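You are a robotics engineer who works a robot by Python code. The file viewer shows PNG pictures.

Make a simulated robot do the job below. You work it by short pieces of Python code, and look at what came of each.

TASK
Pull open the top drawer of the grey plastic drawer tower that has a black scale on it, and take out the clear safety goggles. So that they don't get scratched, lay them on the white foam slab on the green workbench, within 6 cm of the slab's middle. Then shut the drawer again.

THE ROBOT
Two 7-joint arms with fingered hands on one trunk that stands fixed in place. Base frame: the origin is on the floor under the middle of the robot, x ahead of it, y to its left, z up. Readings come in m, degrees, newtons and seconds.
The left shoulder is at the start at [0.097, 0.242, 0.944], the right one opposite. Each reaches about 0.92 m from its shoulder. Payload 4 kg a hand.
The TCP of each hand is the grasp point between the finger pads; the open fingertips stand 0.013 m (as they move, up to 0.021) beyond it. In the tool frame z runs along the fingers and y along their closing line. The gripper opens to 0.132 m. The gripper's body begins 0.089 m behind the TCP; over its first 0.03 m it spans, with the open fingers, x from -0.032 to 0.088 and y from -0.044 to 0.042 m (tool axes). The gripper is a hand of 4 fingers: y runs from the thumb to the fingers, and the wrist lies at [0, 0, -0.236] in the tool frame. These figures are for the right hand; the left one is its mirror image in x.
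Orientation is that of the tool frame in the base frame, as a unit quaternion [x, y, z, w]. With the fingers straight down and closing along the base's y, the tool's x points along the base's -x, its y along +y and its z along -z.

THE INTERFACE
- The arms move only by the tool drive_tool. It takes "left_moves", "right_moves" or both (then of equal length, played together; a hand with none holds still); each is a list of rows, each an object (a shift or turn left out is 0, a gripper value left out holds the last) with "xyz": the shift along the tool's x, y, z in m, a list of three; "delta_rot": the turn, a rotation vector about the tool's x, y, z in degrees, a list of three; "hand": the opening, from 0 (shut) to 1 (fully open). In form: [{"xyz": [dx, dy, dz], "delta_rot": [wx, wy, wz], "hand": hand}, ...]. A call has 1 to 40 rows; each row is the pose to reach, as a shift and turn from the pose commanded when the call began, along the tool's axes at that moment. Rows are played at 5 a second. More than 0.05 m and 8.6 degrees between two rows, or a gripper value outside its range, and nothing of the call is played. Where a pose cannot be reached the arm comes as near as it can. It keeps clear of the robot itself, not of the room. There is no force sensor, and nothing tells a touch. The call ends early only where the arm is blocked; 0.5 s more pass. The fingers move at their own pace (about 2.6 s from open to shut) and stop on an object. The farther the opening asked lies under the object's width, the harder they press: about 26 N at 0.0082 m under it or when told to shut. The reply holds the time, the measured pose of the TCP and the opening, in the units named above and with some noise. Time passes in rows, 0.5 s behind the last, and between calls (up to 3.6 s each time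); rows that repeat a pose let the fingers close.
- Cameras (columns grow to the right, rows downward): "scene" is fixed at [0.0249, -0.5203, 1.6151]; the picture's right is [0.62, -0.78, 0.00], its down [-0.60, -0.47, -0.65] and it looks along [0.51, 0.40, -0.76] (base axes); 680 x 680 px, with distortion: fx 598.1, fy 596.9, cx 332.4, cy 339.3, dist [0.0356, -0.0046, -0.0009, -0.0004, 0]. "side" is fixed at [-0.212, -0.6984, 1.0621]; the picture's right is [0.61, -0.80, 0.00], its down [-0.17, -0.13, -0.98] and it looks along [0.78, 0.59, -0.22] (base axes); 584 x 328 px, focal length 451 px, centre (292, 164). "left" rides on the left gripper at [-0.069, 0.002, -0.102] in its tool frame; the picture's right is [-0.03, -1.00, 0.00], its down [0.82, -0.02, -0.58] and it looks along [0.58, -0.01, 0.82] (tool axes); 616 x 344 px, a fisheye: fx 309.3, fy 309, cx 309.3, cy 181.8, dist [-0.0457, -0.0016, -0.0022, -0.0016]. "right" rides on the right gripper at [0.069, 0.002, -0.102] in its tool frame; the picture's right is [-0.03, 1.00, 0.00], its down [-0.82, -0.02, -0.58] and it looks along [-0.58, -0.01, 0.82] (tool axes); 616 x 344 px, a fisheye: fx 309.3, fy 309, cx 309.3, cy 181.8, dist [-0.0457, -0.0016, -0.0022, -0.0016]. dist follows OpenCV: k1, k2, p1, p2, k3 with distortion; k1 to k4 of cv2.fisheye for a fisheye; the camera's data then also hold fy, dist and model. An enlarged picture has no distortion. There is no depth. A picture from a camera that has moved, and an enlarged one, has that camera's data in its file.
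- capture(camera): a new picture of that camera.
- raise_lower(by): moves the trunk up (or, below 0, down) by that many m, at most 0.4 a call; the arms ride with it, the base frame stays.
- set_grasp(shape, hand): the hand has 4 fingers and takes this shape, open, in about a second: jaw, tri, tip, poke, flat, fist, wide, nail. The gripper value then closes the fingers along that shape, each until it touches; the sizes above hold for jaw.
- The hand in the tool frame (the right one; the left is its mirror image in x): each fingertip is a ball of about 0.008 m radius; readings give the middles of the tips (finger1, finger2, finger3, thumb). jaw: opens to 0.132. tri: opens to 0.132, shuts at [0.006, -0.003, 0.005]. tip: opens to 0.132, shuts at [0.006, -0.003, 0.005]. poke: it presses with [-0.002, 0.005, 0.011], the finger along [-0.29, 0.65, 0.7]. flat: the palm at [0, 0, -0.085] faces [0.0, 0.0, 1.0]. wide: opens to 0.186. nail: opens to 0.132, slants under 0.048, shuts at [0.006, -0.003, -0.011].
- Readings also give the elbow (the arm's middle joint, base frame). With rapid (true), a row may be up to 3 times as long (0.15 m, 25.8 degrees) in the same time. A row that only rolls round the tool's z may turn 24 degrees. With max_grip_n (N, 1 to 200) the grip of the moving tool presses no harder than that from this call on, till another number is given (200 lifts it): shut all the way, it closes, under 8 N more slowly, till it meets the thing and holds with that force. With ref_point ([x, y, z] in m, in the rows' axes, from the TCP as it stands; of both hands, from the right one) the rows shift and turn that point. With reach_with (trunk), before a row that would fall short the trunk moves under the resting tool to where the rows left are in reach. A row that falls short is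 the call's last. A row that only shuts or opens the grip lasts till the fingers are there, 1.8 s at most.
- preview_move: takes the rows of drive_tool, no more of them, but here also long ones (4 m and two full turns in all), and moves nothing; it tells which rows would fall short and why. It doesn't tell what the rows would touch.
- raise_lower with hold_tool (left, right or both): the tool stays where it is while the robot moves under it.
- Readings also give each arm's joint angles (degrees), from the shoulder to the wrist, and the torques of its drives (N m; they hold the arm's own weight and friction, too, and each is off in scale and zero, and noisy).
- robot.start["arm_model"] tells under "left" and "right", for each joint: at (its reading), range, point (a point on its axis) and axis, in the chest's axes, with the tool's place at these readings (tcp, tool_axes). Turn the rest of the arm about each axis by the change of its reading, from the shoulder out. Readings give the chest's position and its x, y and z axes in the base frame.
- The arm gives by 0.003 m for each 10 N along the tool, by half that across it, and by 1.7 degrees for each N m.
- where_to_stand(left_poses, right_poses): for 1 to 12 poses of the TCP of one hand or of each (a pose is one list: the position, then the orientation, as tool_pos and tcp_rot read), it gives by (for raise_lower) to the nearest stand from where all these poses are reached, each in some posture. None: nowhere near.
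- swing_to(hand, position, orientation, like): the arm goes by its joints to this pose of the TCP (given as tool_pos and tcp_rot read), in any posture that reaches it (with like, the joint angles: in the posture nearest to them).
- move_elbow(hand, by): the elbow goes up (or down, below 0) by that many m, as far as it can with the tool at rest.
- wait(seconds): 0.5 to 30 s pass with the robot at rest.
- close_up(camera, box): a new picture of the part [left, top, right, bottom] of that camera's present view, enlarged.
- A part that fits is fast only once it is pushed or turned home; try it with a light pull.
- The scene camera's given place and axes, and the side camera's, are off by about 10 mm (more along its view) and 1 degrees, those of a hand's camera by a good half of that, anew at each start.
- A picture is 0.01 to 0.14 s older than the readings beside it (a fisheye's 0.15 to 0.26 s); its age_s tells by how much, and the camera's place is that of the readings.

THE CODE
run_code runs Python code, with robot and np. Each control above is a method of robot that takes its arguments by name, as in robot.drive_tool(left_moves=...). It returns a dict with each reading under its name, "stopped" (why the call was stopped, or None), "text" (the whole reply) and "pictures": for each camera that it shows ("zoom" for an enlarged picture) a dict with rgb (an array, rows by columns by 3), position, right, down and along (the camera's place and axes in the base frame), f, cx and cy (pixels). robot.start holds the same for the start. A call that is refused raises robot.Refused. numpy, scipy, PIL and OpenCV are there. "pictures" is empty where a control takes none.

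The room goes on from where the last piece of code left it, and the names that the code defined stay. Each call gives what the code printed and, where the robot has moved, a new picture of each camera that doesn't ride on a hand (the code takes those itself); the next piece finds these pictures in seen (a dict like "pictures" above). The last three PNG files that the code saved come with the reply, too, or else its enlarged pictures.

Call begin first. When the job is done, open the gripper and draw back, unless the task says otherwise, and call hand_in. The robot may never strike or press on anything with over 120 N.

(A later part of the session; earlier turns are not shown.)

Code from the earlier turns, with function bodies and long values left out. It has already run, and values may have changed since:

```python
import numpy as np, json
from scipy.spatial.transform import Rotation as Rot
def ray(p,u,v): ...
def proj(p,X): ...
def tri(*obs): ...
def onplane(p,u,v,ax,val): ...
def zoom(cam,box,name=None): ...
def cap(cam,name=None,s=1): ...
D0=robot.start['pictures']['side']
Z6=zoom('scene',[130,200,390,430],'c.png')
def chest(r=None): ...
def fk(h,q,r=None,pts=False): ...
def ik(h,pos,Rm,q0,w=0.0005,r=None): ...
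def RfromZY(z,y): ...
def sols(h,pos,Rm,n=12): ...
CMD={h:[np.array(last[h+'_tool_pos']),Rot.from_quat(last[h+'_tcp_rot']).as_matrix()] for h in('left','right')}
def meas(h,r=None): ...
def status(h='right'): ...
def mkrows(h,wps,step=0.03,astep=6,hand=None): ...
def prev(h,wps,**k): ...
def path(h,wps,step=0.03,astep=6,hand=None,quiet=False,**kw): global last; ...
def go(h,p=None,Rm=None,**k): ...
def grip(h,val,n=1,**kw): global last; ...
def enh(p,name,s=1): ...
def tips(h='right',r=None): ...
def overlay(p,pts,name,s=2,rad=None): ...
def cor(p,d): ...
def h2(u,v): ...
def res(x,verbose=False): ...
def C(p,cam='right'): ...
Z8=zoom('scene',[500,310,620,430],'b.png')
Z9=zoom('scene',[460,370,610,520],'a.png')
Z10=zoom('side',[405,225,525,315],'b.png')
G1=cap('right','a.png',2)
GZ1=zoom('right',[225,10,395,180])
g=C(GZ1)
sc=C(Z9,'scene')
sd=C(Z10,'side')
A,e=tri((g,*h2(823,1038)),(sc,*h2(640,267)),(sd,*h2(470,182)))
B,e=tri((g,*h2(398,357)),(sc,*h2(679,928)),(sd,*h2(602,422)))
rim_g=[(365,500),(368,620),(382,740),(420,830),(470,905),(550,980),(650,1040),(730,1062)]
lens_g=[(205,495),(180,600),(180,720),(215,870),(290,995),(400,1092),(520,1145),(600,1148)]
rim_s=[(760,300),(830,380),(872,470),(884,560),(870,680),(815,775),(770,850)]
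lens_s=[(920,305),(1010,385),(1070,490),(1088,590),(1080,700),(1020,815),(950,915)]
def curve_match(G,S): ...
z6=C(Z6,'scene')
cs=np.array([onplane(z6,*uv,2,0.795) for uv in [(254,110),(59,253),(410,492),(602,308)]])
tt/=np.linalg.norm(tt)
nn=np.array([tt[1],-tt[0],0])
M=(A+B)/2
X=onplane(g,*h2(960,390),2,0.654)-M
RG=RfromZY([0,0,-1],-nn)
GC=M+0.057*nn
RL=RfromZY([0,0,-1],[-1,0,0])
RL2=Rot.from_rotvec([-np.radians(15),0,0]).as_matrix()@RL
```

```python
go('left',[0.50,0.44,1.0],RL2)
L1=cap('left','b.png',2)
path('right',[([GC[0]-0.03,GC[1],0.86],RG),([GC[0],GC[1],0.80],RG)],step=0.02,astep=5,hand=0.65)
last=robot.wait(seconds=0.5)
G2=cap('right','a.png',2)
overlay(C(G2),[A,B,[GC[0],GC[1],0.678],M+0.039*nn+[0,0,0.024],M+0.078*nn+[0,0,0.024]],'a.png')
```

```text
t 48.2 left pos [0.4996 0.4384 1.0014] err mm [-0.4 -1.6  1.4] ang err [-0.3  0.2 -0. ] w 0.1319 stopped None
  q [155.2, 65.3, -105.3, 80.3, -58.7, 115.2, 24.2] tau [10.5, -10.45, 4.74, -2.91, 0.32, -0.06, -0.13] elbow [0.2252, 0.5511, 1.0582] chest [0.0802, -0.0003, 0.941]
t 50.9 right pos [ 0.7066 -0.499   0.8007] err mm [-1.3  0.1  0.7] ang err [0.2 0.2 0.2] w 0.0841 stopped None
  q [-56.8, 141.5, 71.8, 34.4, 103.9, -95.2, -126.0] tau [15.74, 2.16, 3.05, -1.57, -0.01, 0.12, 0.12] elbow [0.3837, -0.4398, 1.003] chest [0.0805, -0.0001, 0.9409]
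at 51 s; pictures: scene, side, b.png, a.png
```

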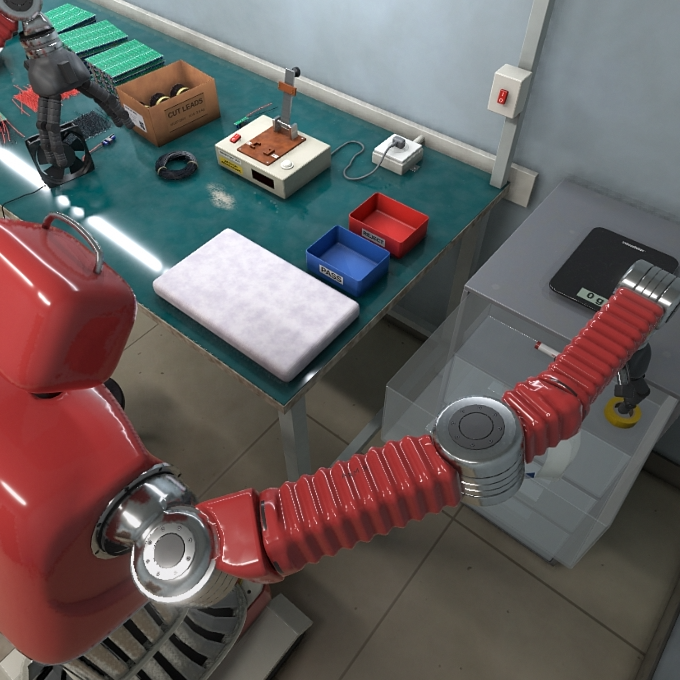

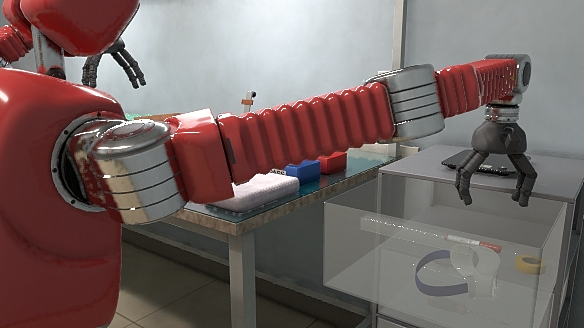

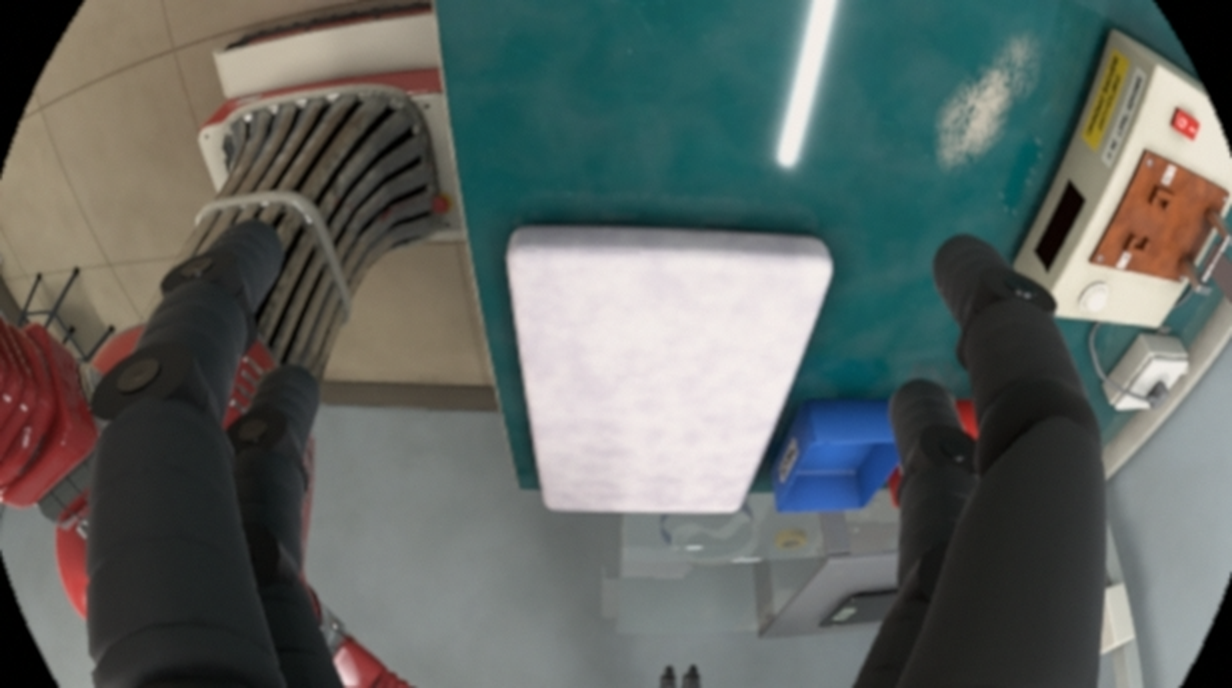

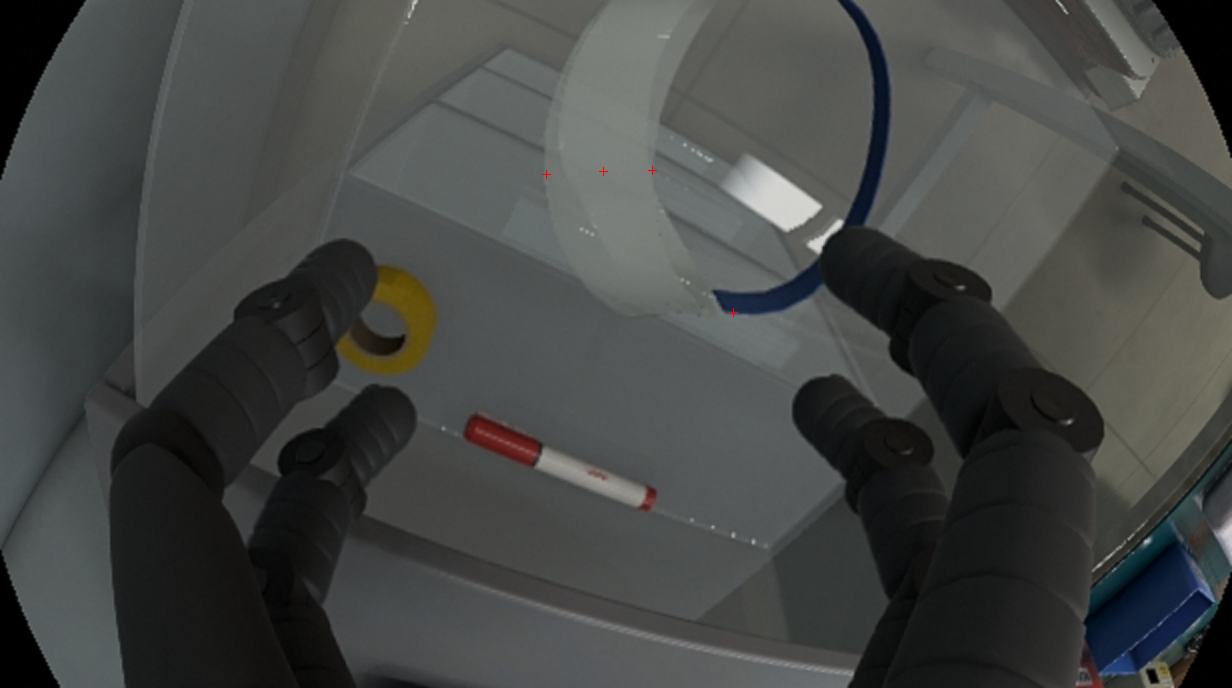

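```python
go('right',[GC[0],GC[1],0.705],RG,step=0.012)
last=robot.wait(seconds=0.5)
G3=cap('right','a.png',2)
overlay(C(G3),[A,B,[GC[0],GC[1],0.678],M+0.039*nn+[0,0,0.024],M+0.078*nn+[0,0,0.024]],'a.png')
Z11=zoom('side',[400,150,570,320],'b.png')
```

```text
t 53.4 right pos [ 0.7064 -0.5006  0.7063] err mm [-1.5 -1.5  1.3] ang err [0.2 0.2 0.2] w 0.0841 stopped None
  q [-64.3, 138.3, 70.9, 40.8, 104.5, -85.5, -123.1] tau [15.53, 1.3, 3.63, -1.66, 0.05, 0.12, 0.14] elbow [0.3801, -0.4556, 0.9645] chest [0.0805, -0.0001, 0.9409]
at 54 s; pictures: scene, side, a.png, b.png
```

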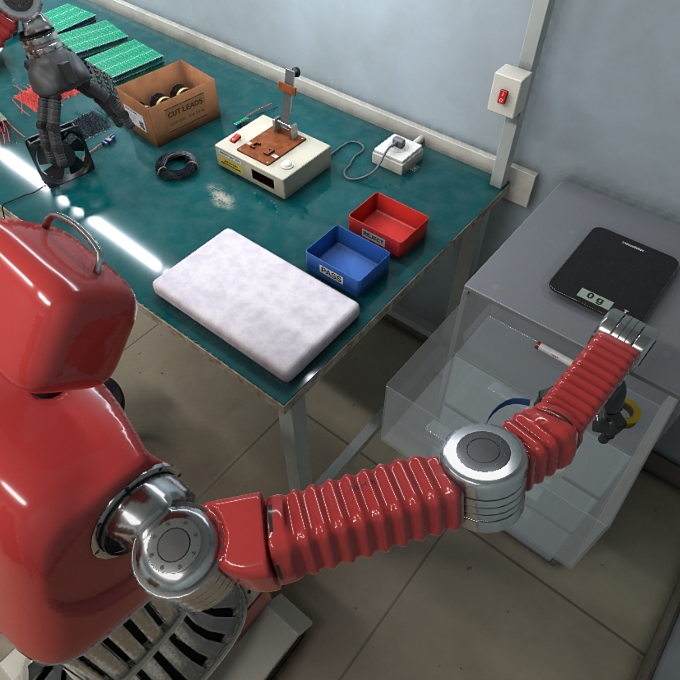

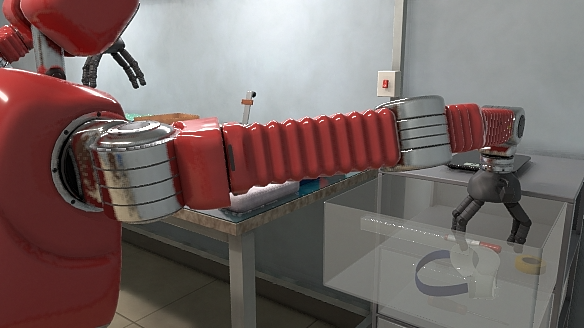

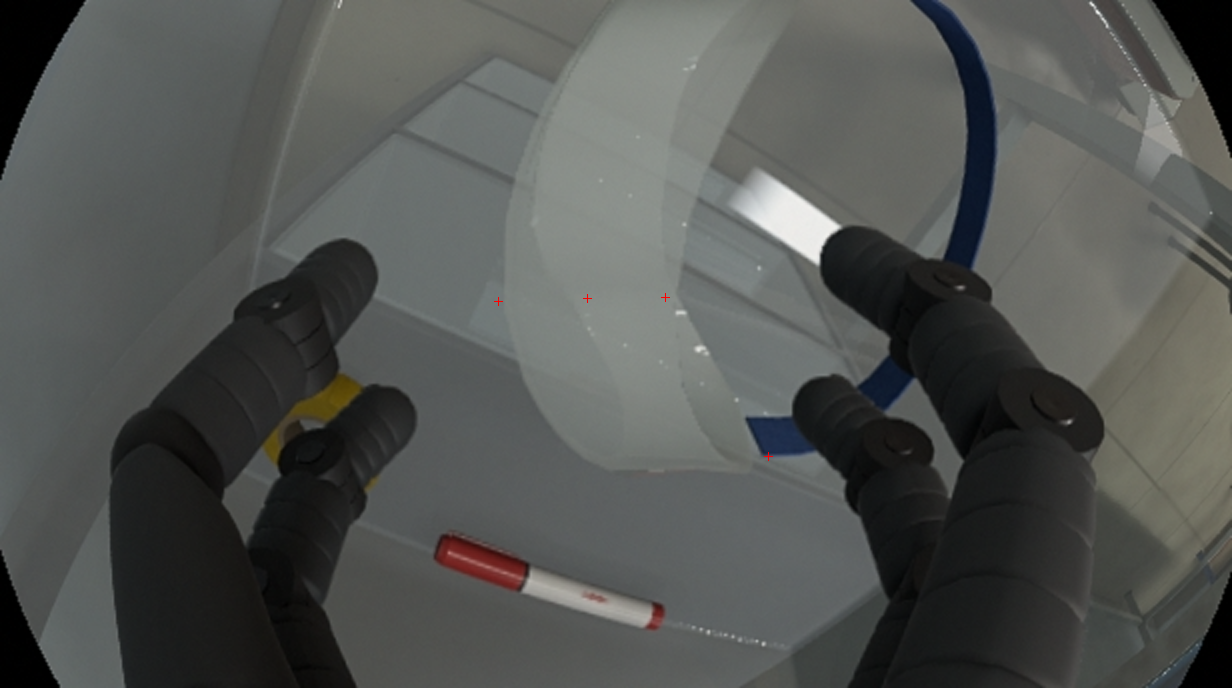

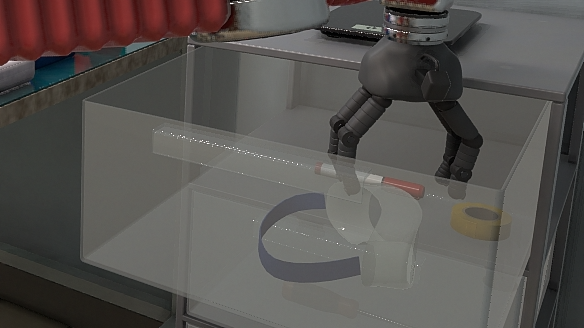

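```python
GP=GC-0.002*nn
go('right',[GP[0],GP[1],0.665],RG,step=0.008)
grip('right',0.42,n=2,max_grip_n=7)
G4=cap('right','b.png',2)
grip('right',0.0,n=2,max_grip_n=7)
last=robot.wait(seconds=1.0);status();print(last['right_fingertips'])
G5=cap('right','a.png',2)
Z11=zoom('side',[425,200,545,310],'c.png')
```

```text
t 55.6 right pos [ 0.7065 -0.4971  0.6654] err mm [-0.4  0.3  0.4] ang err [0.3 0.1 0.1] w 0.0841 stopped None
  q [-65.8, 138.5, 66.0, 41.7, 108.3, -80.4, -122.9] tau [15.38, 1.36, 3.77, -2.68, 0.19, 0.02, 0.05] elbow [0.3842, -0.456, 0.9508] chest [0.0822, -0.0006, 0.9375]
t 56.9 right pos [ 0.7065 -0.4969  0.6655] err mm [-0.4  0.5  0.5] ang err [0.2 0.1 0.1] w 0.0557 stopped None
  q [-65.8, 138.4, 66.0, 41.7, 108.3, -80.4, -122.9] tau [15.46, 1.3, 3.52, -2.48, 0.11, 0.05, 0.08] elbow [0.3842, -0.456, 0.9508] chest [0.0823, -0.0006, 0.9374]
t 58.2 right pos [ 0.7066 -0.4968  0.6653] err mm [-0.3  0.6  0.3] ang err [0.1 0.1 0.1] w 0.041 stopped None
  q [-65.8, 138.5, 66.0, 41.7, 108.3, -80.4, -122.9] tau [15.44, 1.26, 3.62, -2.27, 0.12, 0.08, 0.1] elbow [0.3842, -0.456, 0.9508] chest [0.0823, -0.0006, 0.9374]
t 59.2 right pos [ 0.7066 -0.4969  0.6653] err mm [-0.3  0.5  0.3] ang err [ 0.1  0.1 -0.1] w 0.041 stopped None
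  q [-65.8, 138.5, 66.0, 41.7, 108.3, -80.4, -122.9] tau [15.63, 1.3, 3.61, -2.48, 0.09, 0.03, 0.07] elbow [0.3842, -0.456, 0.9508] chest [0.0823, -0.0006, 0.9374]
[[0.0178, 0.0305, 0.0049], [-0.0178, 0.0274, 0.0054], [-0.0184, -0.0295, 0.0055], [0.0188, -0.0274, 0.0046]]
at 59 s; pictures: scene, side, b.png, a.png, c.png
```

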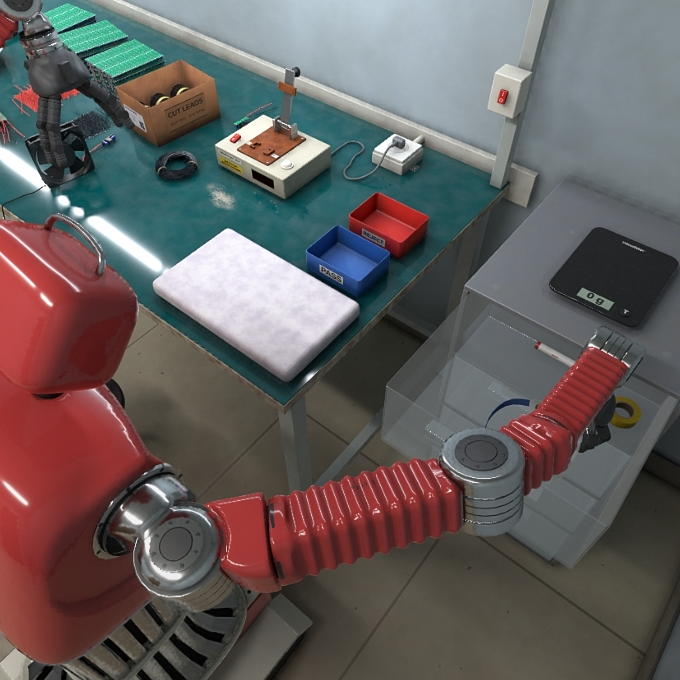

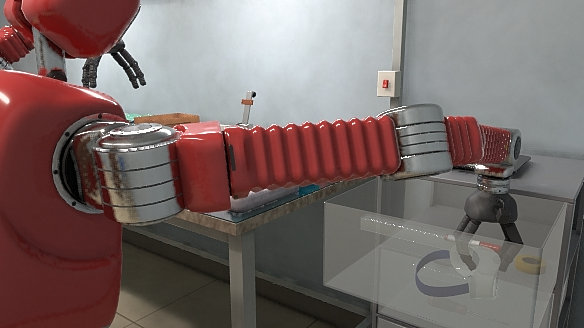

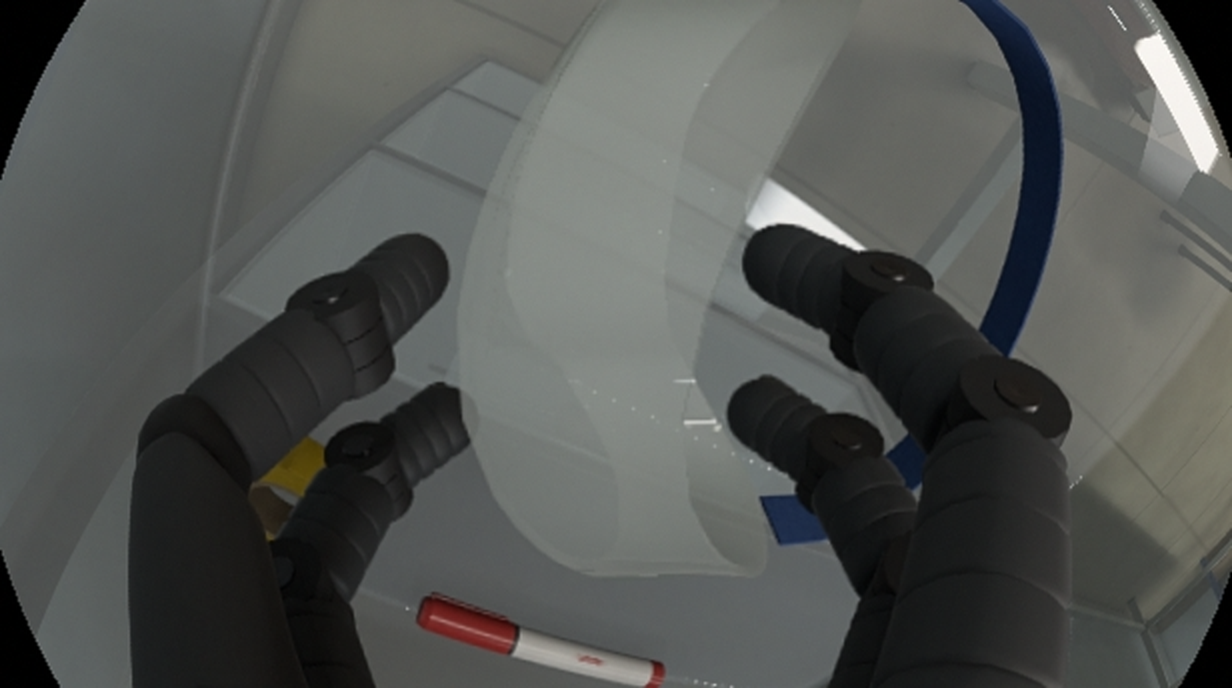

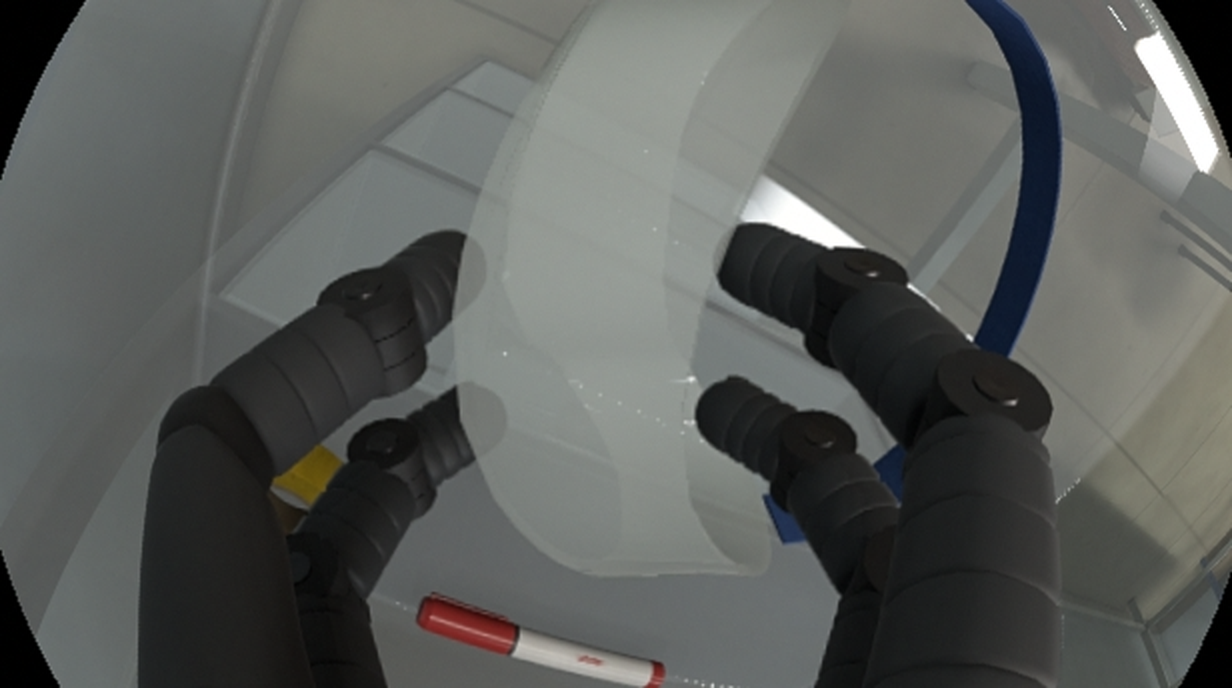

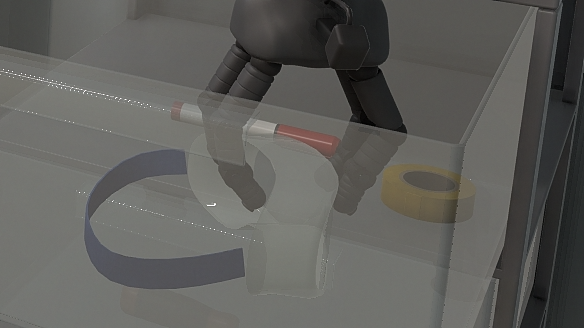

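```python
grip('right',0.0,n=1,max_grip_n=10)
Pg,Rg_=meas('right')
go('right',[GP[0],GP[1],0.70],RG,step=0.006)
last=robot.wait(seconds=0.5);status()
G6=cap('right','a.png',2)
Z11=zoom('side',[425,200,545,310],'c.png')
```

```text
t 59.7 right pos [ 0.7066 -0.4969  0.6651] err mm [-0.3  0.5  0.1] ang err [0.1 0.1 0.1] w 0.041 stopped None
  q [-65.8, 138.4, 66.0, 41.7, 108.3, -80.4, -122.9] tau [15.84, 1.07, 3.59, -2.26, 0.06, 0.1, 0.11] elbow [0.3842, -0.456, 0.9508] chest [0.0823, -0.0006, 0.9374]
t 61.4 right pos [ 0.7059 -0.4965  0.701 ] err mm [-1.   0.9  1. ] ang err [0.1 0.1 0.1] w 0.0408 stopped None
  q [-62.3, 138.2, 65.8, 42.3, 108.1, -83.6, -122.6] tau [15.52, 2.14, 3.84, -2.89, 0.18, -0.03, 0.04] elbow [0.3816, -0.4567, 0.9666] chest [0.0824, -0.0007, 0.9374]
t 61.9 right pos [ 0.706  -0.4968  0.7012] err mm [-0.9  0.6  1.2] ang err [0.1 0.1 0.1] w 0.0408 stopped None
  q [-62.3, 138.3, 65.8, 42.1, 108.2, -83.6, -122.7] tau [15.62, 2.23, 3.71, -2.38, 0.11, 0.04, 0.08] elbow [0.3816, -0.4567, 0.9666] chest [0.0823, -0.0006, 0.9374]
at 62 s; pictures: scene, side, a.png, c.png
```

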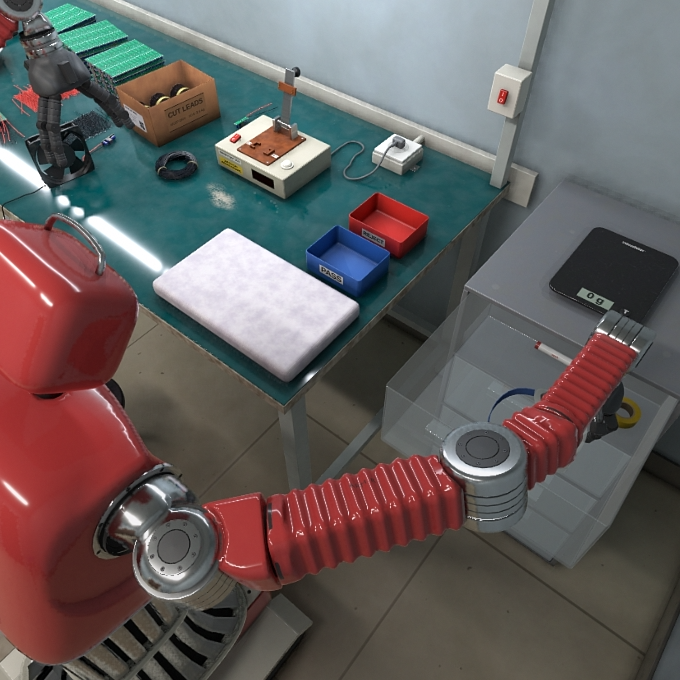

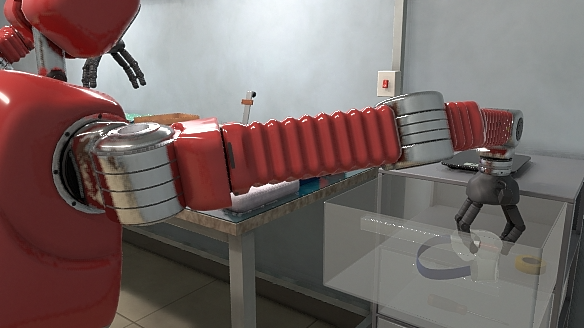

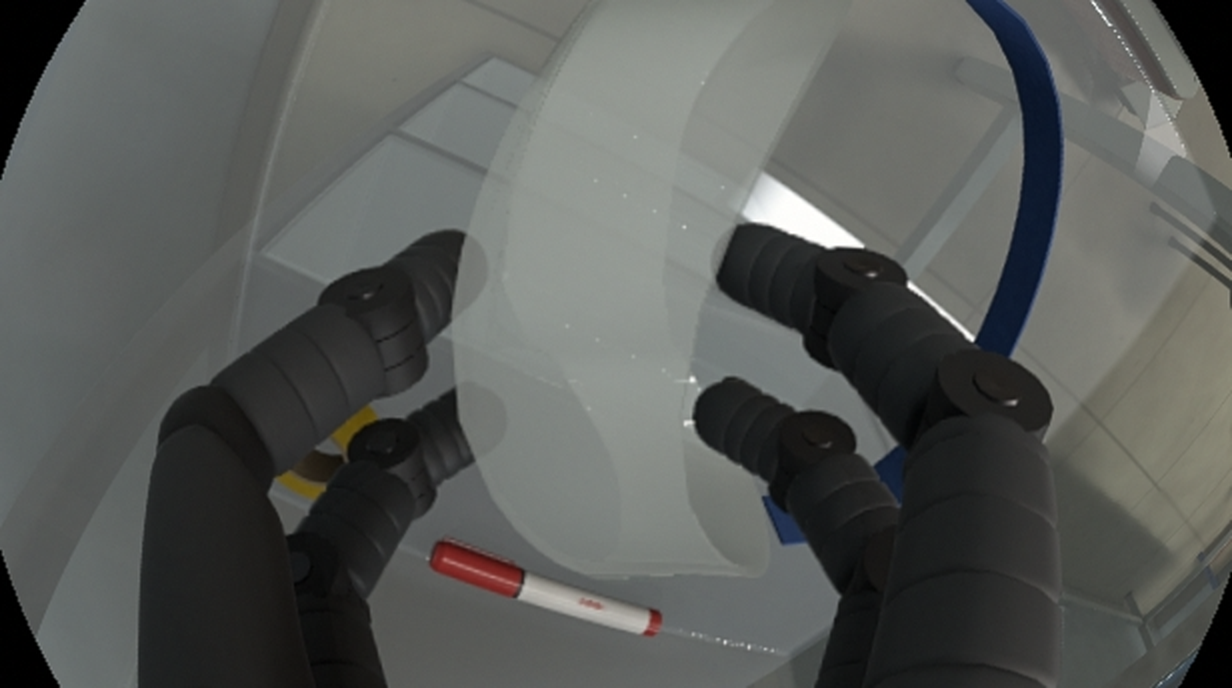

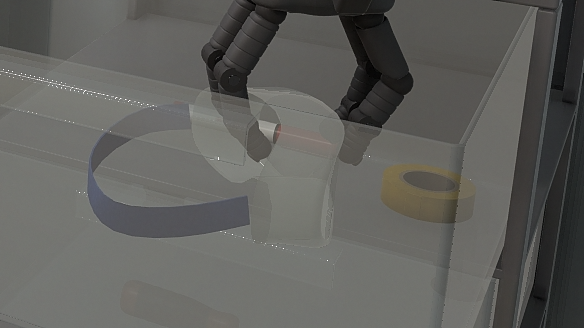

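```python
path('right',[([GP[0]-0.02,GP[1]+0.005,0.76],RG),([GP[0]-0.03,GP[1]+0.01,0.86],RG),([GP[0]-0.06,GP[1]+0.02,0.92],RG)],step=0.012)
G7=cap('right','a.png',2)
SL=np.array([0.532,0.088,0.795])
def place_pose(yaw):
    n=np.array([np.sin(np.radians(yaw)),-np.cos(np.radians(yaw)),0])
    return SL+0.038*n,RfromZY([0,0,-1],-n)
for yaw in (30,60,90):
    p,Rm=place_pose(yaw);print(yaw,p)
    prev('right',[([p[0],p[1],0.92],Rm),([p[0],p[1],0.845],Rm)])
```

```text
t 66.6 right pos [ 0.6477 -0.4779  0.922 ] err mm [ 0.8 -0.5  2. ] ang err [0.1 0.1 0.1] w 0.0408 stopped None
  q [-37.9, 134.4, 65.2, 53.3, 108.5, -104.2, -115.7] tau [13.68, 5.36, 4.36, -2.5, 0.12, -0.03, 0.02] elbow [0.3287, -0.4761, 1.071] chest [0.0823, -0.0006, 0.9374]
30 [0.551  0.0551 0.795 ]
right hand would fall short: row 11, 12, 13, 14, 15, 16, 17, 18, 19, 20, 21, 22 (row 11: joint 2 at its end (1 is at the shoulder); short by 0.005 m and 0.0 degrees; another posture of the arm reaches the last pose; with reach_with the robot looks for a place from which the rows are in reach)
right fingertips at the last pose, as now bent (base frame): [[0.52, 0.071, 0.842], [0.552, 0.088, 0.842], [0.58, 0.039, 0.842], [0.548, 0.021, 0.842]]
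60 [0.5649 0.069  0.795 ]
right hand would fall short: row 11, 12, 13, 14, 15, 16, 17, 18, 19, 20, 21, 22 (row 11: joint 2 at its end (1 is at the shoulder); short by 0.023 m and 1.0 degrees; another posture of the arm reaches the last pose; with reach_with the robot looks for a place from which the rows are in reach)
right fingertips at the last pose, as now bent (base frame): [[0.53, 0.067, 0.842], [0.549, 0.098, 0.842], [0.598, 0.07, 0.842], [0.579, 0.038, 0.842]]
90 [0.57  0.088 0.795]
right hand would fall short: row 11, 12, 13, 14, 15, 16, 17, 18, 19, 20, 21, 22, 23 (row 11: joint 2 at its end (1 is at the shoulder); short by 0.02 m and 2.0 degrees; another posture of the arm reaches the last pose; with reach_with the robot looks for a place from which the rows are in reach)
right fingertips at the last pose, as now bent (base frame): [[0.54, 0.07, 0.842], [0.541, 0.106, 0.842], [0.598, 0.106, 0.842], [0.597, 0.069, 0.842]]
at 67 s; pictures: scene, side, a.png
```

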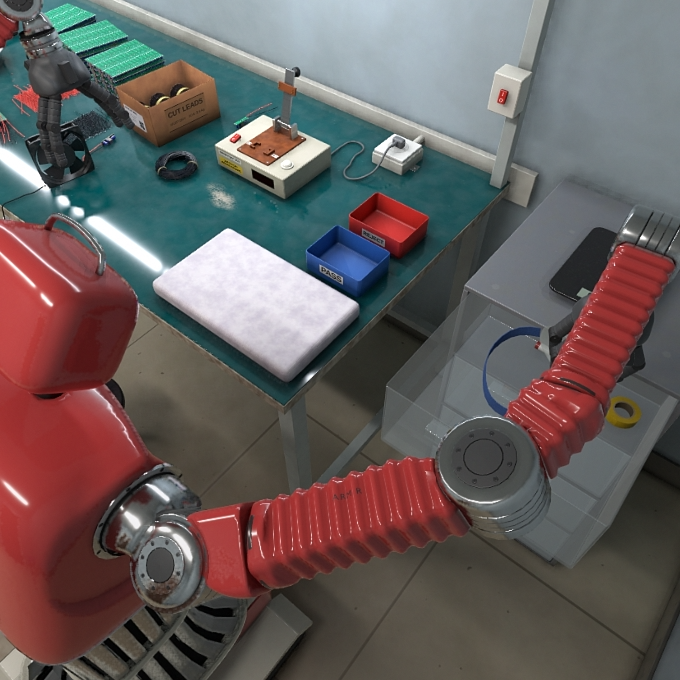

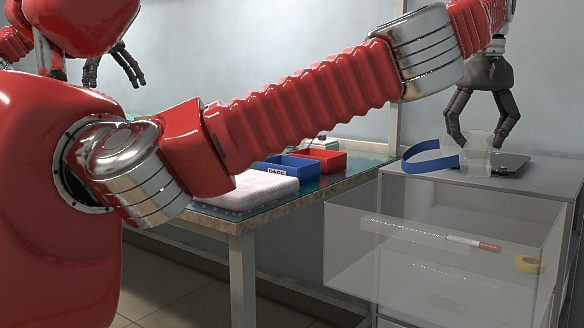

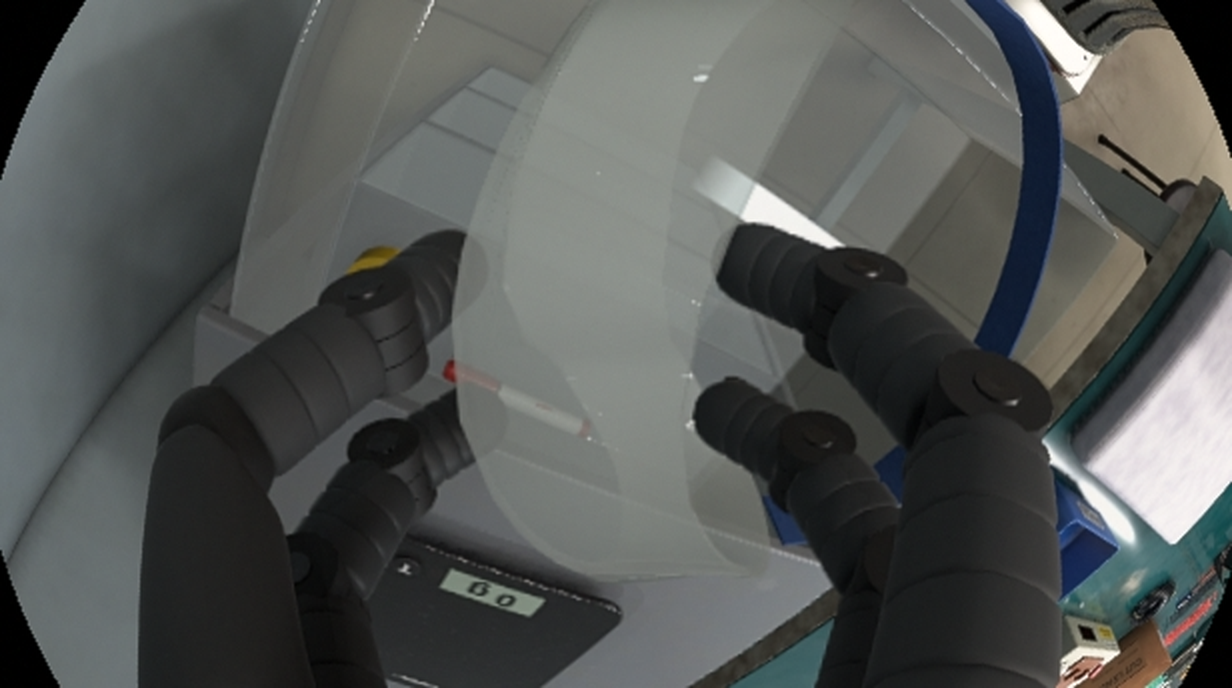

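```python
print('trunk',last['trunk travel left (down, up)'],last['chest axes'])
for yaw in (30,60,90):
    p,Rm=place_pose(yaw);print('yaw',yaw)
    for z in (0.92,0.845):
        for q0 in ([130,10,-90,60,108,-104,-100],[110,0,-60,60,108,-104,-100]):
            q,e=ik('right',np.array([p[0],p[1],z]),Rm,np.array(q0,float));print(z,q.round(0),round(e,3),fk('right',q,pts=True)[2][3].round(2))
def sweep(qa,qb):
    pa,Ra=fk('right',qa)
    for s_ in np.linspace(0,1,9):
        p,Rm,P=fk('right',qa+(qb-qa)*s_,pts=True);print('  ',p.round(3),'tilt',np.degrees(np.arccos(-Rm[2,2])).round(0),'elbow',P[3].round(2))
for Ps in ([0.38,-0.45,0.87],[0.38,-0.40,0.87]):
    qa,e=ik('right',np.array(Ps),RG,np.array([0,100,40,110,108,-104,-100.]));print(Ps,qa.round(0),e)
    qb,e=ik('right',np.array(Ps),RG,np.array([qa[0]+160,180-qa[1],qa[2]-160,*qa[3:]]));print(qb.round(0),e)
    sweep(qa,qb)
```

```text
trunk [-0.165, 0.59] [[0.9495, 0.0, -0.3137], [0.0, 1.0, 0.0], [0.3137, 0.0, 0.9495]]
yaw 30
0.92 [136.   4. -91.  73. 116. -98. -50.] 0.0 [ 0.42 -0.24  1.1 ]
0.92 [ 123.    2.  -72.   73.   99. -112.  -45.] 0.0 [ 0.44 -0.23  1.03]
0.845 [129.   6. -94.  80. 111. -92. -46.] 0.0 [ 0.43 -0.25  1.06]
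0.845 [ 115.    5.  -74.   80.   94. -107.  -43.] 0.0 [ 0.45 -0.24  0.98]
yaw 60
0.92 [ 133.    1.  -88.   67.  112. -101.  -81.] 0.0 [ 0.42 -0.22  1.08]
0.92 [ 122.   -1.  -71.   67.   96. -112.  -79.] 0.0 [ 0.44 -0.21  1.03]
0.845 [127.   3. -91.  75. 108. -95. -78.] 0.0 [ 0.44 -0.23  1.04]
0.845 [ 115.    1.  -74.   75.   92. -107.  -76.] 0.0 [ 0.45 -0.22  0.98]
yaw 90
0.92 [ 131.   -3.  -86.   61.  109. -103. -112.] 0.0 [ 0.42 -0.19  1.07]
0.92 [ 123.   -5.  -71.   61.   95. -112. -110.] 0.0 [ 0.44 -0.18  1.03]
0.845 [ 125.   -1.  -89.   70.  106.  -97. -109.] 0.0 [ 0.44 -0.21  1.04]
0.845 [ 116.   -2.  -74.   70.   92. -107. -107.] 0.0 [ 0.45 -0.2   0.99]
[0.38, -0.45, 0.87] [  24.   92.   25.  121.  109. -115.  -85.] 1.8771246166873424e-06
[ 170.   89. -121.  121.  108. -115.  -84.] 0.055561125223884116
   [ 0.38 -0.45  0.87] tilt 0.0 elbow [ 0.13 -0.6   0.96]
   [ 0.379 -0.452  0.868] tilt 1.0 elbow [ 0.12 -0.6   0.96]
   [ 0.378 -0.452  0.867] tilt 1.0 elbow [ 0.12 -0.6   0.95]
   [ 0.379 -0.451  0.865] tilt 1.0 elbow [ 0.12 -0.6   0.95]
   [ 0.38  -0.45   0.864] tilt 2.0 elbow [ 0.13 -0.6   0.95]
   [ 0.382 -0.448  0.864] tilt 2.0 elbow [ 0.13 -0.6   0.95]
   [ 0.383 -0.447  0.865] tilt 1.0 elbow [ 0.13 -0.6   0.95]
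   [ 0.384 -0.446  0.866] tilt 1.0 elbow [ 0.13 -0.6   0.95]
   [ 0.384 -0.447  0.868] tilt 1.0 elbow [ 0.13 -0.6   0.95]
[0.38, -0.4, 0.87] [   5.   98.   42.  126.  114. -108.  -77.] 8.826277896279353e-08
[ 166.   84. -117.  126.  113. -111.  -76.] 7.811324968130348e-09
   [ 0.38 -0.4   0.87] tilt 0.0 elbow [ 0.14 -0.59  0.99]
   [ 0.373 -0.411  0.867] tilt 1.0 elbow [ 0.12 -0.59  0.98]
   [ 0.369 -0.416  0.862] tilt 3.0 elbow [ 0.12 -0.6   0.97]
   [ 0.368 -0.414  0.857] tilt 5.0 elbow [ 0.12 -0.6   0.96]
   [ 0.371 -0.408  0.854] tilt 6.0 elbow [ 0.12 -0.6   0.95]
   [ 0.375 -0.401  0.853] tilt 6.0 elbow [ 0.13 -0.6   0.95]
   [ 0.379 -0.396  0.856] tilt 5.0 elbow [ 0.14 -0.59  0.95]
   [ 0.381 -0.395  0.862] tilt 3.0 elbow [ 0.15 -0.59  0.96]
   [ 0.38 -0.4   0.87] tilt 0.0 elbow [ 0.15 -0.59  0.98]
at 67 s; pictures: none, as the robot has not moved
```

```python
Ps=np.array([0.38,-0.41,0.87])
wp=[([0.44,-0.43,0.90],RG),(Ps,RG)]
r=prev('right',wp,step=0.018)
if 'every row' in r['text']:
    path('right',wp,step=0.018)
    qa=np.array(last['right_joint angles'])
    qb,e=ik('right',Ps,RG,np.array([150,75,-105,*qa[3:]]));print(qb.round(0),e)
    sweep(qa,qb)
```

```text
every row is in reach
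right fingertips at the last pose, as now bent (base frame): [[0.349, -0.395, 0.867], [0.38, -0.377, 0.867], [0.409, -0.426, 0.867], [0.377, -0.444, 0.867]]
t 70.2 right pos [ 0.3779 -0.4114  0.8717] err mm [-2.1 -1.4  1.7] ang err [0.1 0.  0.1] w 0.0409 stopped None
  q [-16.4, 94.3, 66.0, 125.2, 112.4, -112.8, -77.3] tau [5.29, 8.81, 4.62, -2.75, 0.23, -0.02, 0.02] elbow [0.1409, -0.5916, 0.9726] chest [0.0818, -0.0006, 0.938]
[ 152.   86. -103.  125.  112. -113.  -77.] 2.308265874890206e-08
   [ 0.377 -0.411  0.873] tilt 0.0 elbow [ 0.14 -0.59  0.97]
   [ 0.372 -0.419  0.871] tilt 1.0 elbow [ 0.13 -0.59  0.97]
   [ 0.369 -0.423  0.868] tilt 1.0 elbow [ 0.12 -0.6   0.96]
   [ 0.368 -0.423  0.864] tilt 3.0 elbow [ 0.12 -0.6   0.96]
   [ 0.37  -0.42   0.861] tilt 3.0 elbow [ 0.13 -0.6   0.95]
   [ 0.373 -0.415  0.86 ] tilt 4.0 elbow [ 0.13 -0.6   0.95]
   [ 0.377 -0.41   0.861] tilt 3.0 elbow [ 0.14 -0.6   0.95]
   [ 0.379 -0.408  0.865] tilt 2.0 elbow [ 0.15 -0.59  0.96]
   [ 0.38 -0.41  0.87] tilt 0.0 elbow [ 0.15 -0.59  0.97]
at 70 s; pictures: scene, side
```

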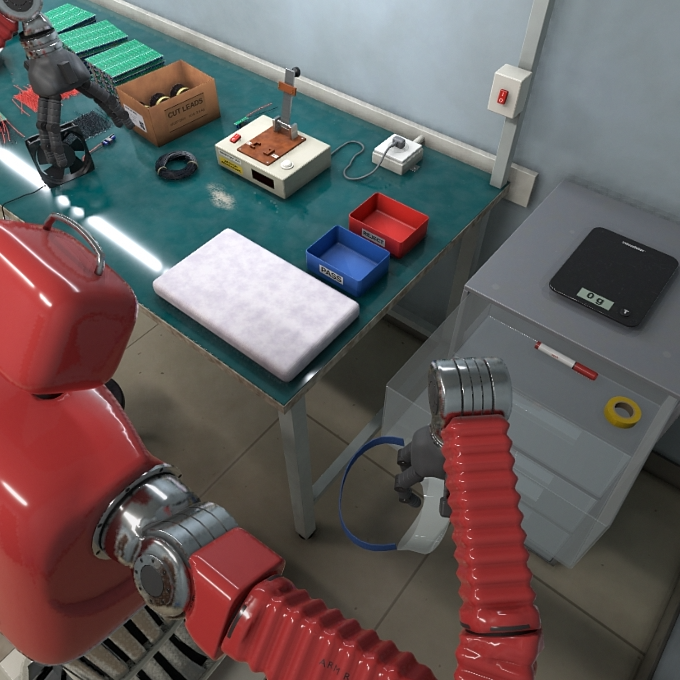

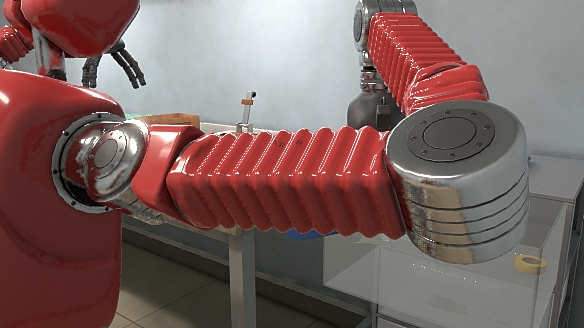

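```python
def swing(h,p,Rm,like):
    global last
    last=robot.swing_to(hand=h,position=[float(v) for v in p],orientation=Rot.from_matrix(Rm).as_quat().tolist(),like=[float(v) for v in like])
    CMD[h]=[np.array(p,float),Rm];status(h)
swing('right',Ps,RG,qb)
G8=cap('right','a.png',2)
for yaw in (30,60,90):
    p,Rm=place_pose(yaw);print(yaw,p)
    prev('right',[([0.43,-0.30,0.92],RG),([p[0],p[1],0.92],Rm),([p[0],p[1],0.845],Rm)])
```

```text
Traceback (most recent call last):
  File "code34", line 6, in <module>
    swing('right',Ps,RG,qb)
    ~~~~~^^^^^^^^^^^^^^^^^^
  File "code34", line 4, in swing
    last=robot.swing_to(hand=h,position=[float(v) for v in p],orientation=Rot.from_matrix(Rm).as_quat().tolist(),like=[float(v) for v in like])
Refused: it found no way there; nothing moved
at 70 s; pictures: scene, side
```

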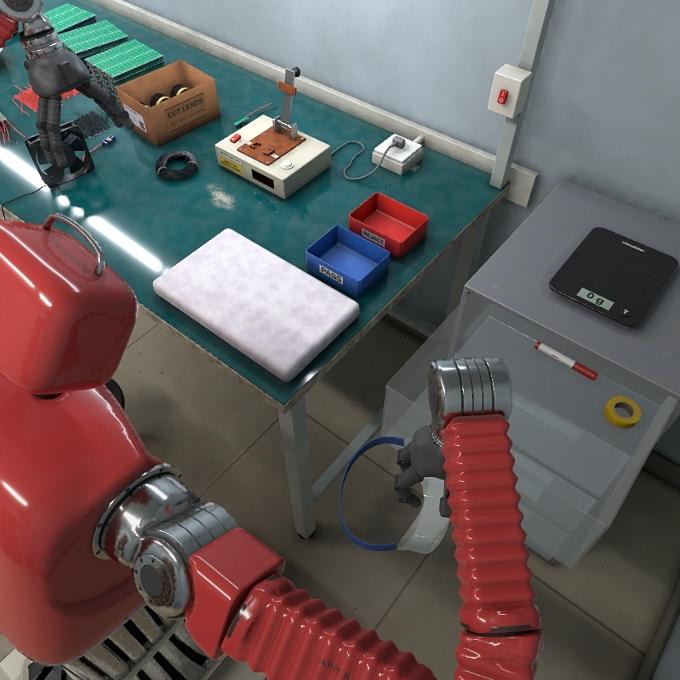

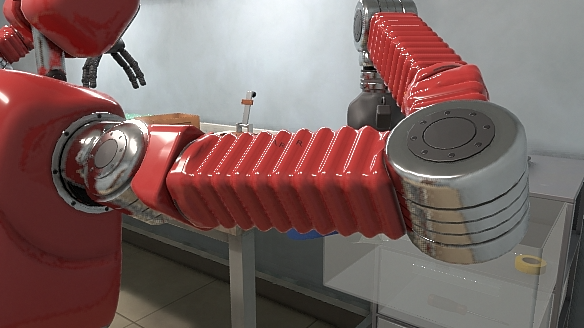

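```python
last=robot.raise_lower(by=0.10,hold_tool='right');status();print(last['text'][:200])
CMD['left']=list(meas('left'));print(CMD['left'][0])
qa=np.array(last['right_joint angles'])
for Pt in (Ps,[0.40,-0.38,0.88]):
  for q1 in (110,140):
    qb,e=ik('right',np.array(Pt),RG,np.array([q1,75,qa[0]+qa[2]-q1,*qa[3:]]));print(qb.round(0),e)
    sweep(qa,qb)
```

```text
t 72.4 right pos [ 0.3785 -0.4109  0.8712] err mm [-1.5 -0.9  1.2] ang err [0.2 0.3 0.2] w 0.0409 stopped None
  q [-36.3, 92.8, 59.6, 127.0, 99.2, -98.7, -80.6] tau [6.29, 6.69, 5.44, -0.76, 0.25, -0.04, 0.11] elbow [0.1121, -0.5965, 1.0536] chest [0.0493, -0.0009, 1.0385]
time_s: 72.4
left_tool_pos: [0.5004, 0.4385, 1.0995]
left_tcp_rot: [-0.701, 0.701, -0.092, -0.091]
left_grip_width: 0.1319
left_shape: jaw
left_fingertips: [[-0.0175, 0.0738, 0.0047], [0.0175, 0.0745,
[0.5004 0.4385 1.0995]
[ 110.   87.  -87.  127.   98. -100.  -80.] 2.3169823671833948e-08
code32:11: RuntimeWarning: invalid value encountered in arccos
  p,Rm,P=fk('right',qa+(qb-qa)*s_,pts=True);print('  ',p.round(3),'tilt',np.degrees(np.arccos(-Rm[2,2])).round(0),'elbow',P[3].round(2))
   [ 0.376 -0.411  0.872] tilt nan elbow [ 0.11 -0.6   1.05]
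   [ 0.373 -0.418  0.872] tilt nan elbow [ 0.1  -0.6   1.05]
   [ 0.371 -0.421  0.871] tilt nan elbow [ 0.1  -0.6   1.05]
   [ 0.37  -0.422  0.869] tilt 1.0 elbow [ 0.1  -0.6   1.05]
   [ 0.371 -0.42   0.867] tilt 1.0 elbow [ 0.1  -0.6   1.04]
   [ 0.373 -0.417  0.866] tilt 2.0 elbow [ 0.1  -0.6   1.04]
   [ 0.375 -0.413  0.866] tilt 1.0 elbow [ 0.11 -0.6   1.04]
   [ 0.378 -0.41   0.867] tilt 1.0 elbow [ 0.11 -0.6   1.04]
   [ 0.38 -0.41  0.87] tilt nan elbow [ 0.12 -0.59  1.05]
[ 140.   87. -117.  127.   99.  -98.  -80.] 2.7213987949228512e-08
   [ 0.376 -0.411  0.872] tilt nan elbow [ 0.11 -0.6   1.05]
   [ 0.373 -0.418  0.872] tilt nan elbow [ 0.1  -0.6   1.05]
   [ 0.371 -0.42   0.87 ] tilt 1.0 elbow [ 0.1  -0.6   1.05]
   [ 0.371 -0.419  0.867] tilt 1.0 elbow [ 0.1  -0.6   1.05]
   [ 0.372 -0.416  0.865] tilt 2.0 elbow [ 0.1  -0.6   1.04]
   [ 0.374 -0.411  0.863] tilt 2.0 elbow [ 0.1  -0.6   1.04]
   [ 0.377 -0.408  0.864] tilt 2.0 elbow [ 0.11 -0.6   1.04]
   [ 0.379 -0.407  0.866] tilt 1.0 elbow [ 0.11 -0.6   1.05]
   [ 0.38 -0.41  0.87] tilt nan elbow [ 0.11 -0.59  1.06]
[ 111.   81.  -86.  125.   99. -100.  -75.] 1.445338858108815e-08
   [ 0.376 -0.411  0.872] tilt nan elbow [ 0.11 -0.6   1.05]
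   [ 0.373 -0.418  0.871] tilt 1.0 elbow [ 0.1  -0.6   1.05]
   [ 0.371 -0.419  0.868] tilt 2.0 elbow [ 0.1  -0.6   1.04]
   [ 0.373 -0.414  0.865] tilt 4.0 elbow [ 0.1  -0.6   1.03]
   [ 0.377 -0.405  0.862] tilt 5.0 elbow [ 0.11 -0.6   1.03]
   [ 0.383 -0.395  0.862] tilt 5.0 elbow [ 0.12 -0.59  1.02]
   [ 0.389 -0.385  0.865] tilt 5.0 elbow [ 0.13 -0.59  1.03]
   [ 0.395 -0.38   0.871] tilt 3.0 elbow [ 0.15 -0.59  1.04]
   [ 0.4  -0.38  0.88] tilt nan elbow [ 0.15 -0.59  1.05]
[ 139.   80. -117.  125.  102.  -95.  -76.] 1.3373757258944554e-08
   [ 0.376 -0.411  0.872] tilt nan elbow [ 0.11 -0.6   1.05]
   [ 0.373 -0.416  0.869] tilt 1.0 elbow [ 0.1  -0.6   1.05]
   [ 0.372 -0.413  0.864] tilt 4.0 elbow [ 0.1  -0.6   1.04]
   [ 0.375 -0.403  0.859] tilt 6.0 elbow [ 0.1  -0.6   1.03]
   [ 0.381 -0.39   0.857] tilt 7.0 elbow [ 0.11 -0.6   1.02]
   [ 0.388 -0.377  0.858] tilt 7.0 elbow [ 0.13 -0.59  1.03]
   [ 0.394 -0.368  0.862] tilt 6.0 elbow [ 0.14 -0.59  1.04]
   [ 0.399 -0.369  0.87 ] tilt 3.0 elbow [ 0.15 -0.59  1.06]
   [ 0.4  -0.38  0.88] tilt nan elbow [ 0.15 -0.59  1.08]
at 72 s; pictures: scene, side
```

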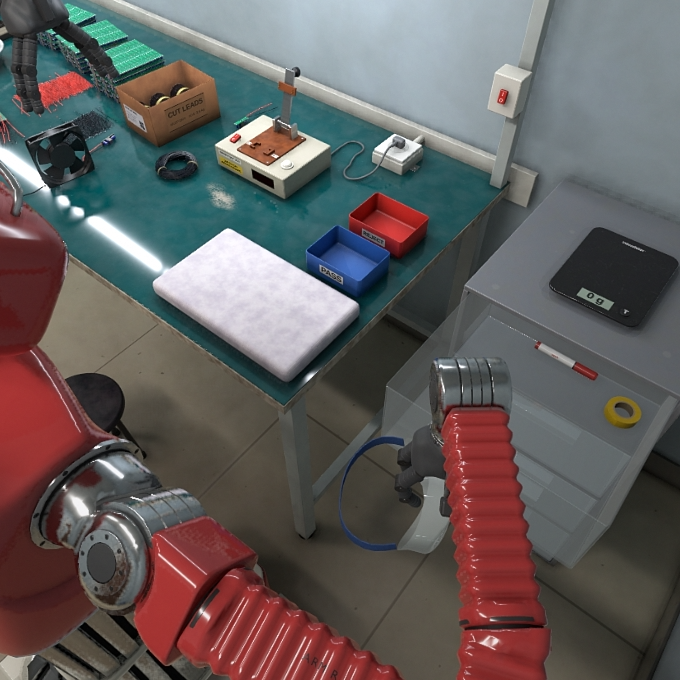

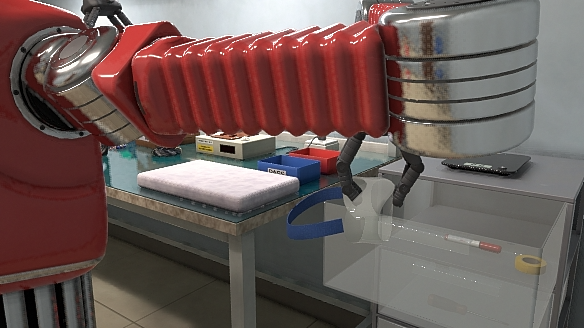

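```python
done=False
for Pt,q1 in (([0.39,-0.39,0.88],100),([0.40,-0.37,0.89],90),([0.40,-0.37,0.89],115)):
    qb,e=ik('right',np.array(Pt),RG,np.array([q1,75,qa[0]+qa[2]-q1,*qa[3:]]));print(qb.round(0),e)
    try:
        swing('right',Pt,RG,qb);done=True;break
    except robot.Refused as ex: print('refused',ex)
if done:
    G8=cap('right','a.png',2)
    for yaw in (30,60,90):
        p,Rm=place_pose(yaw);print(yaw,p)
        prev('right',[([0.43,-0.30,0.92],RG),([p[0],p[1],0.92],Rm),([p[0],p[1],0.845],Rm)])
```

```text
[ 101.   83.  -76.  126.   99. -102.  -76.] 1.4455616590749508e-08
refused it found no way there; nothing moved
[  93.   78.  -65.  126.   99. -105.  -72.] 3.152252783709912e-08
refused it found no way there; nothing moved
[ 117.   79.  -91.  126.  101. -100.  -73.] 1.9913323609361717e-08
refused it found no way there; nothing moved
at 72 s; pictures: scene, side
```

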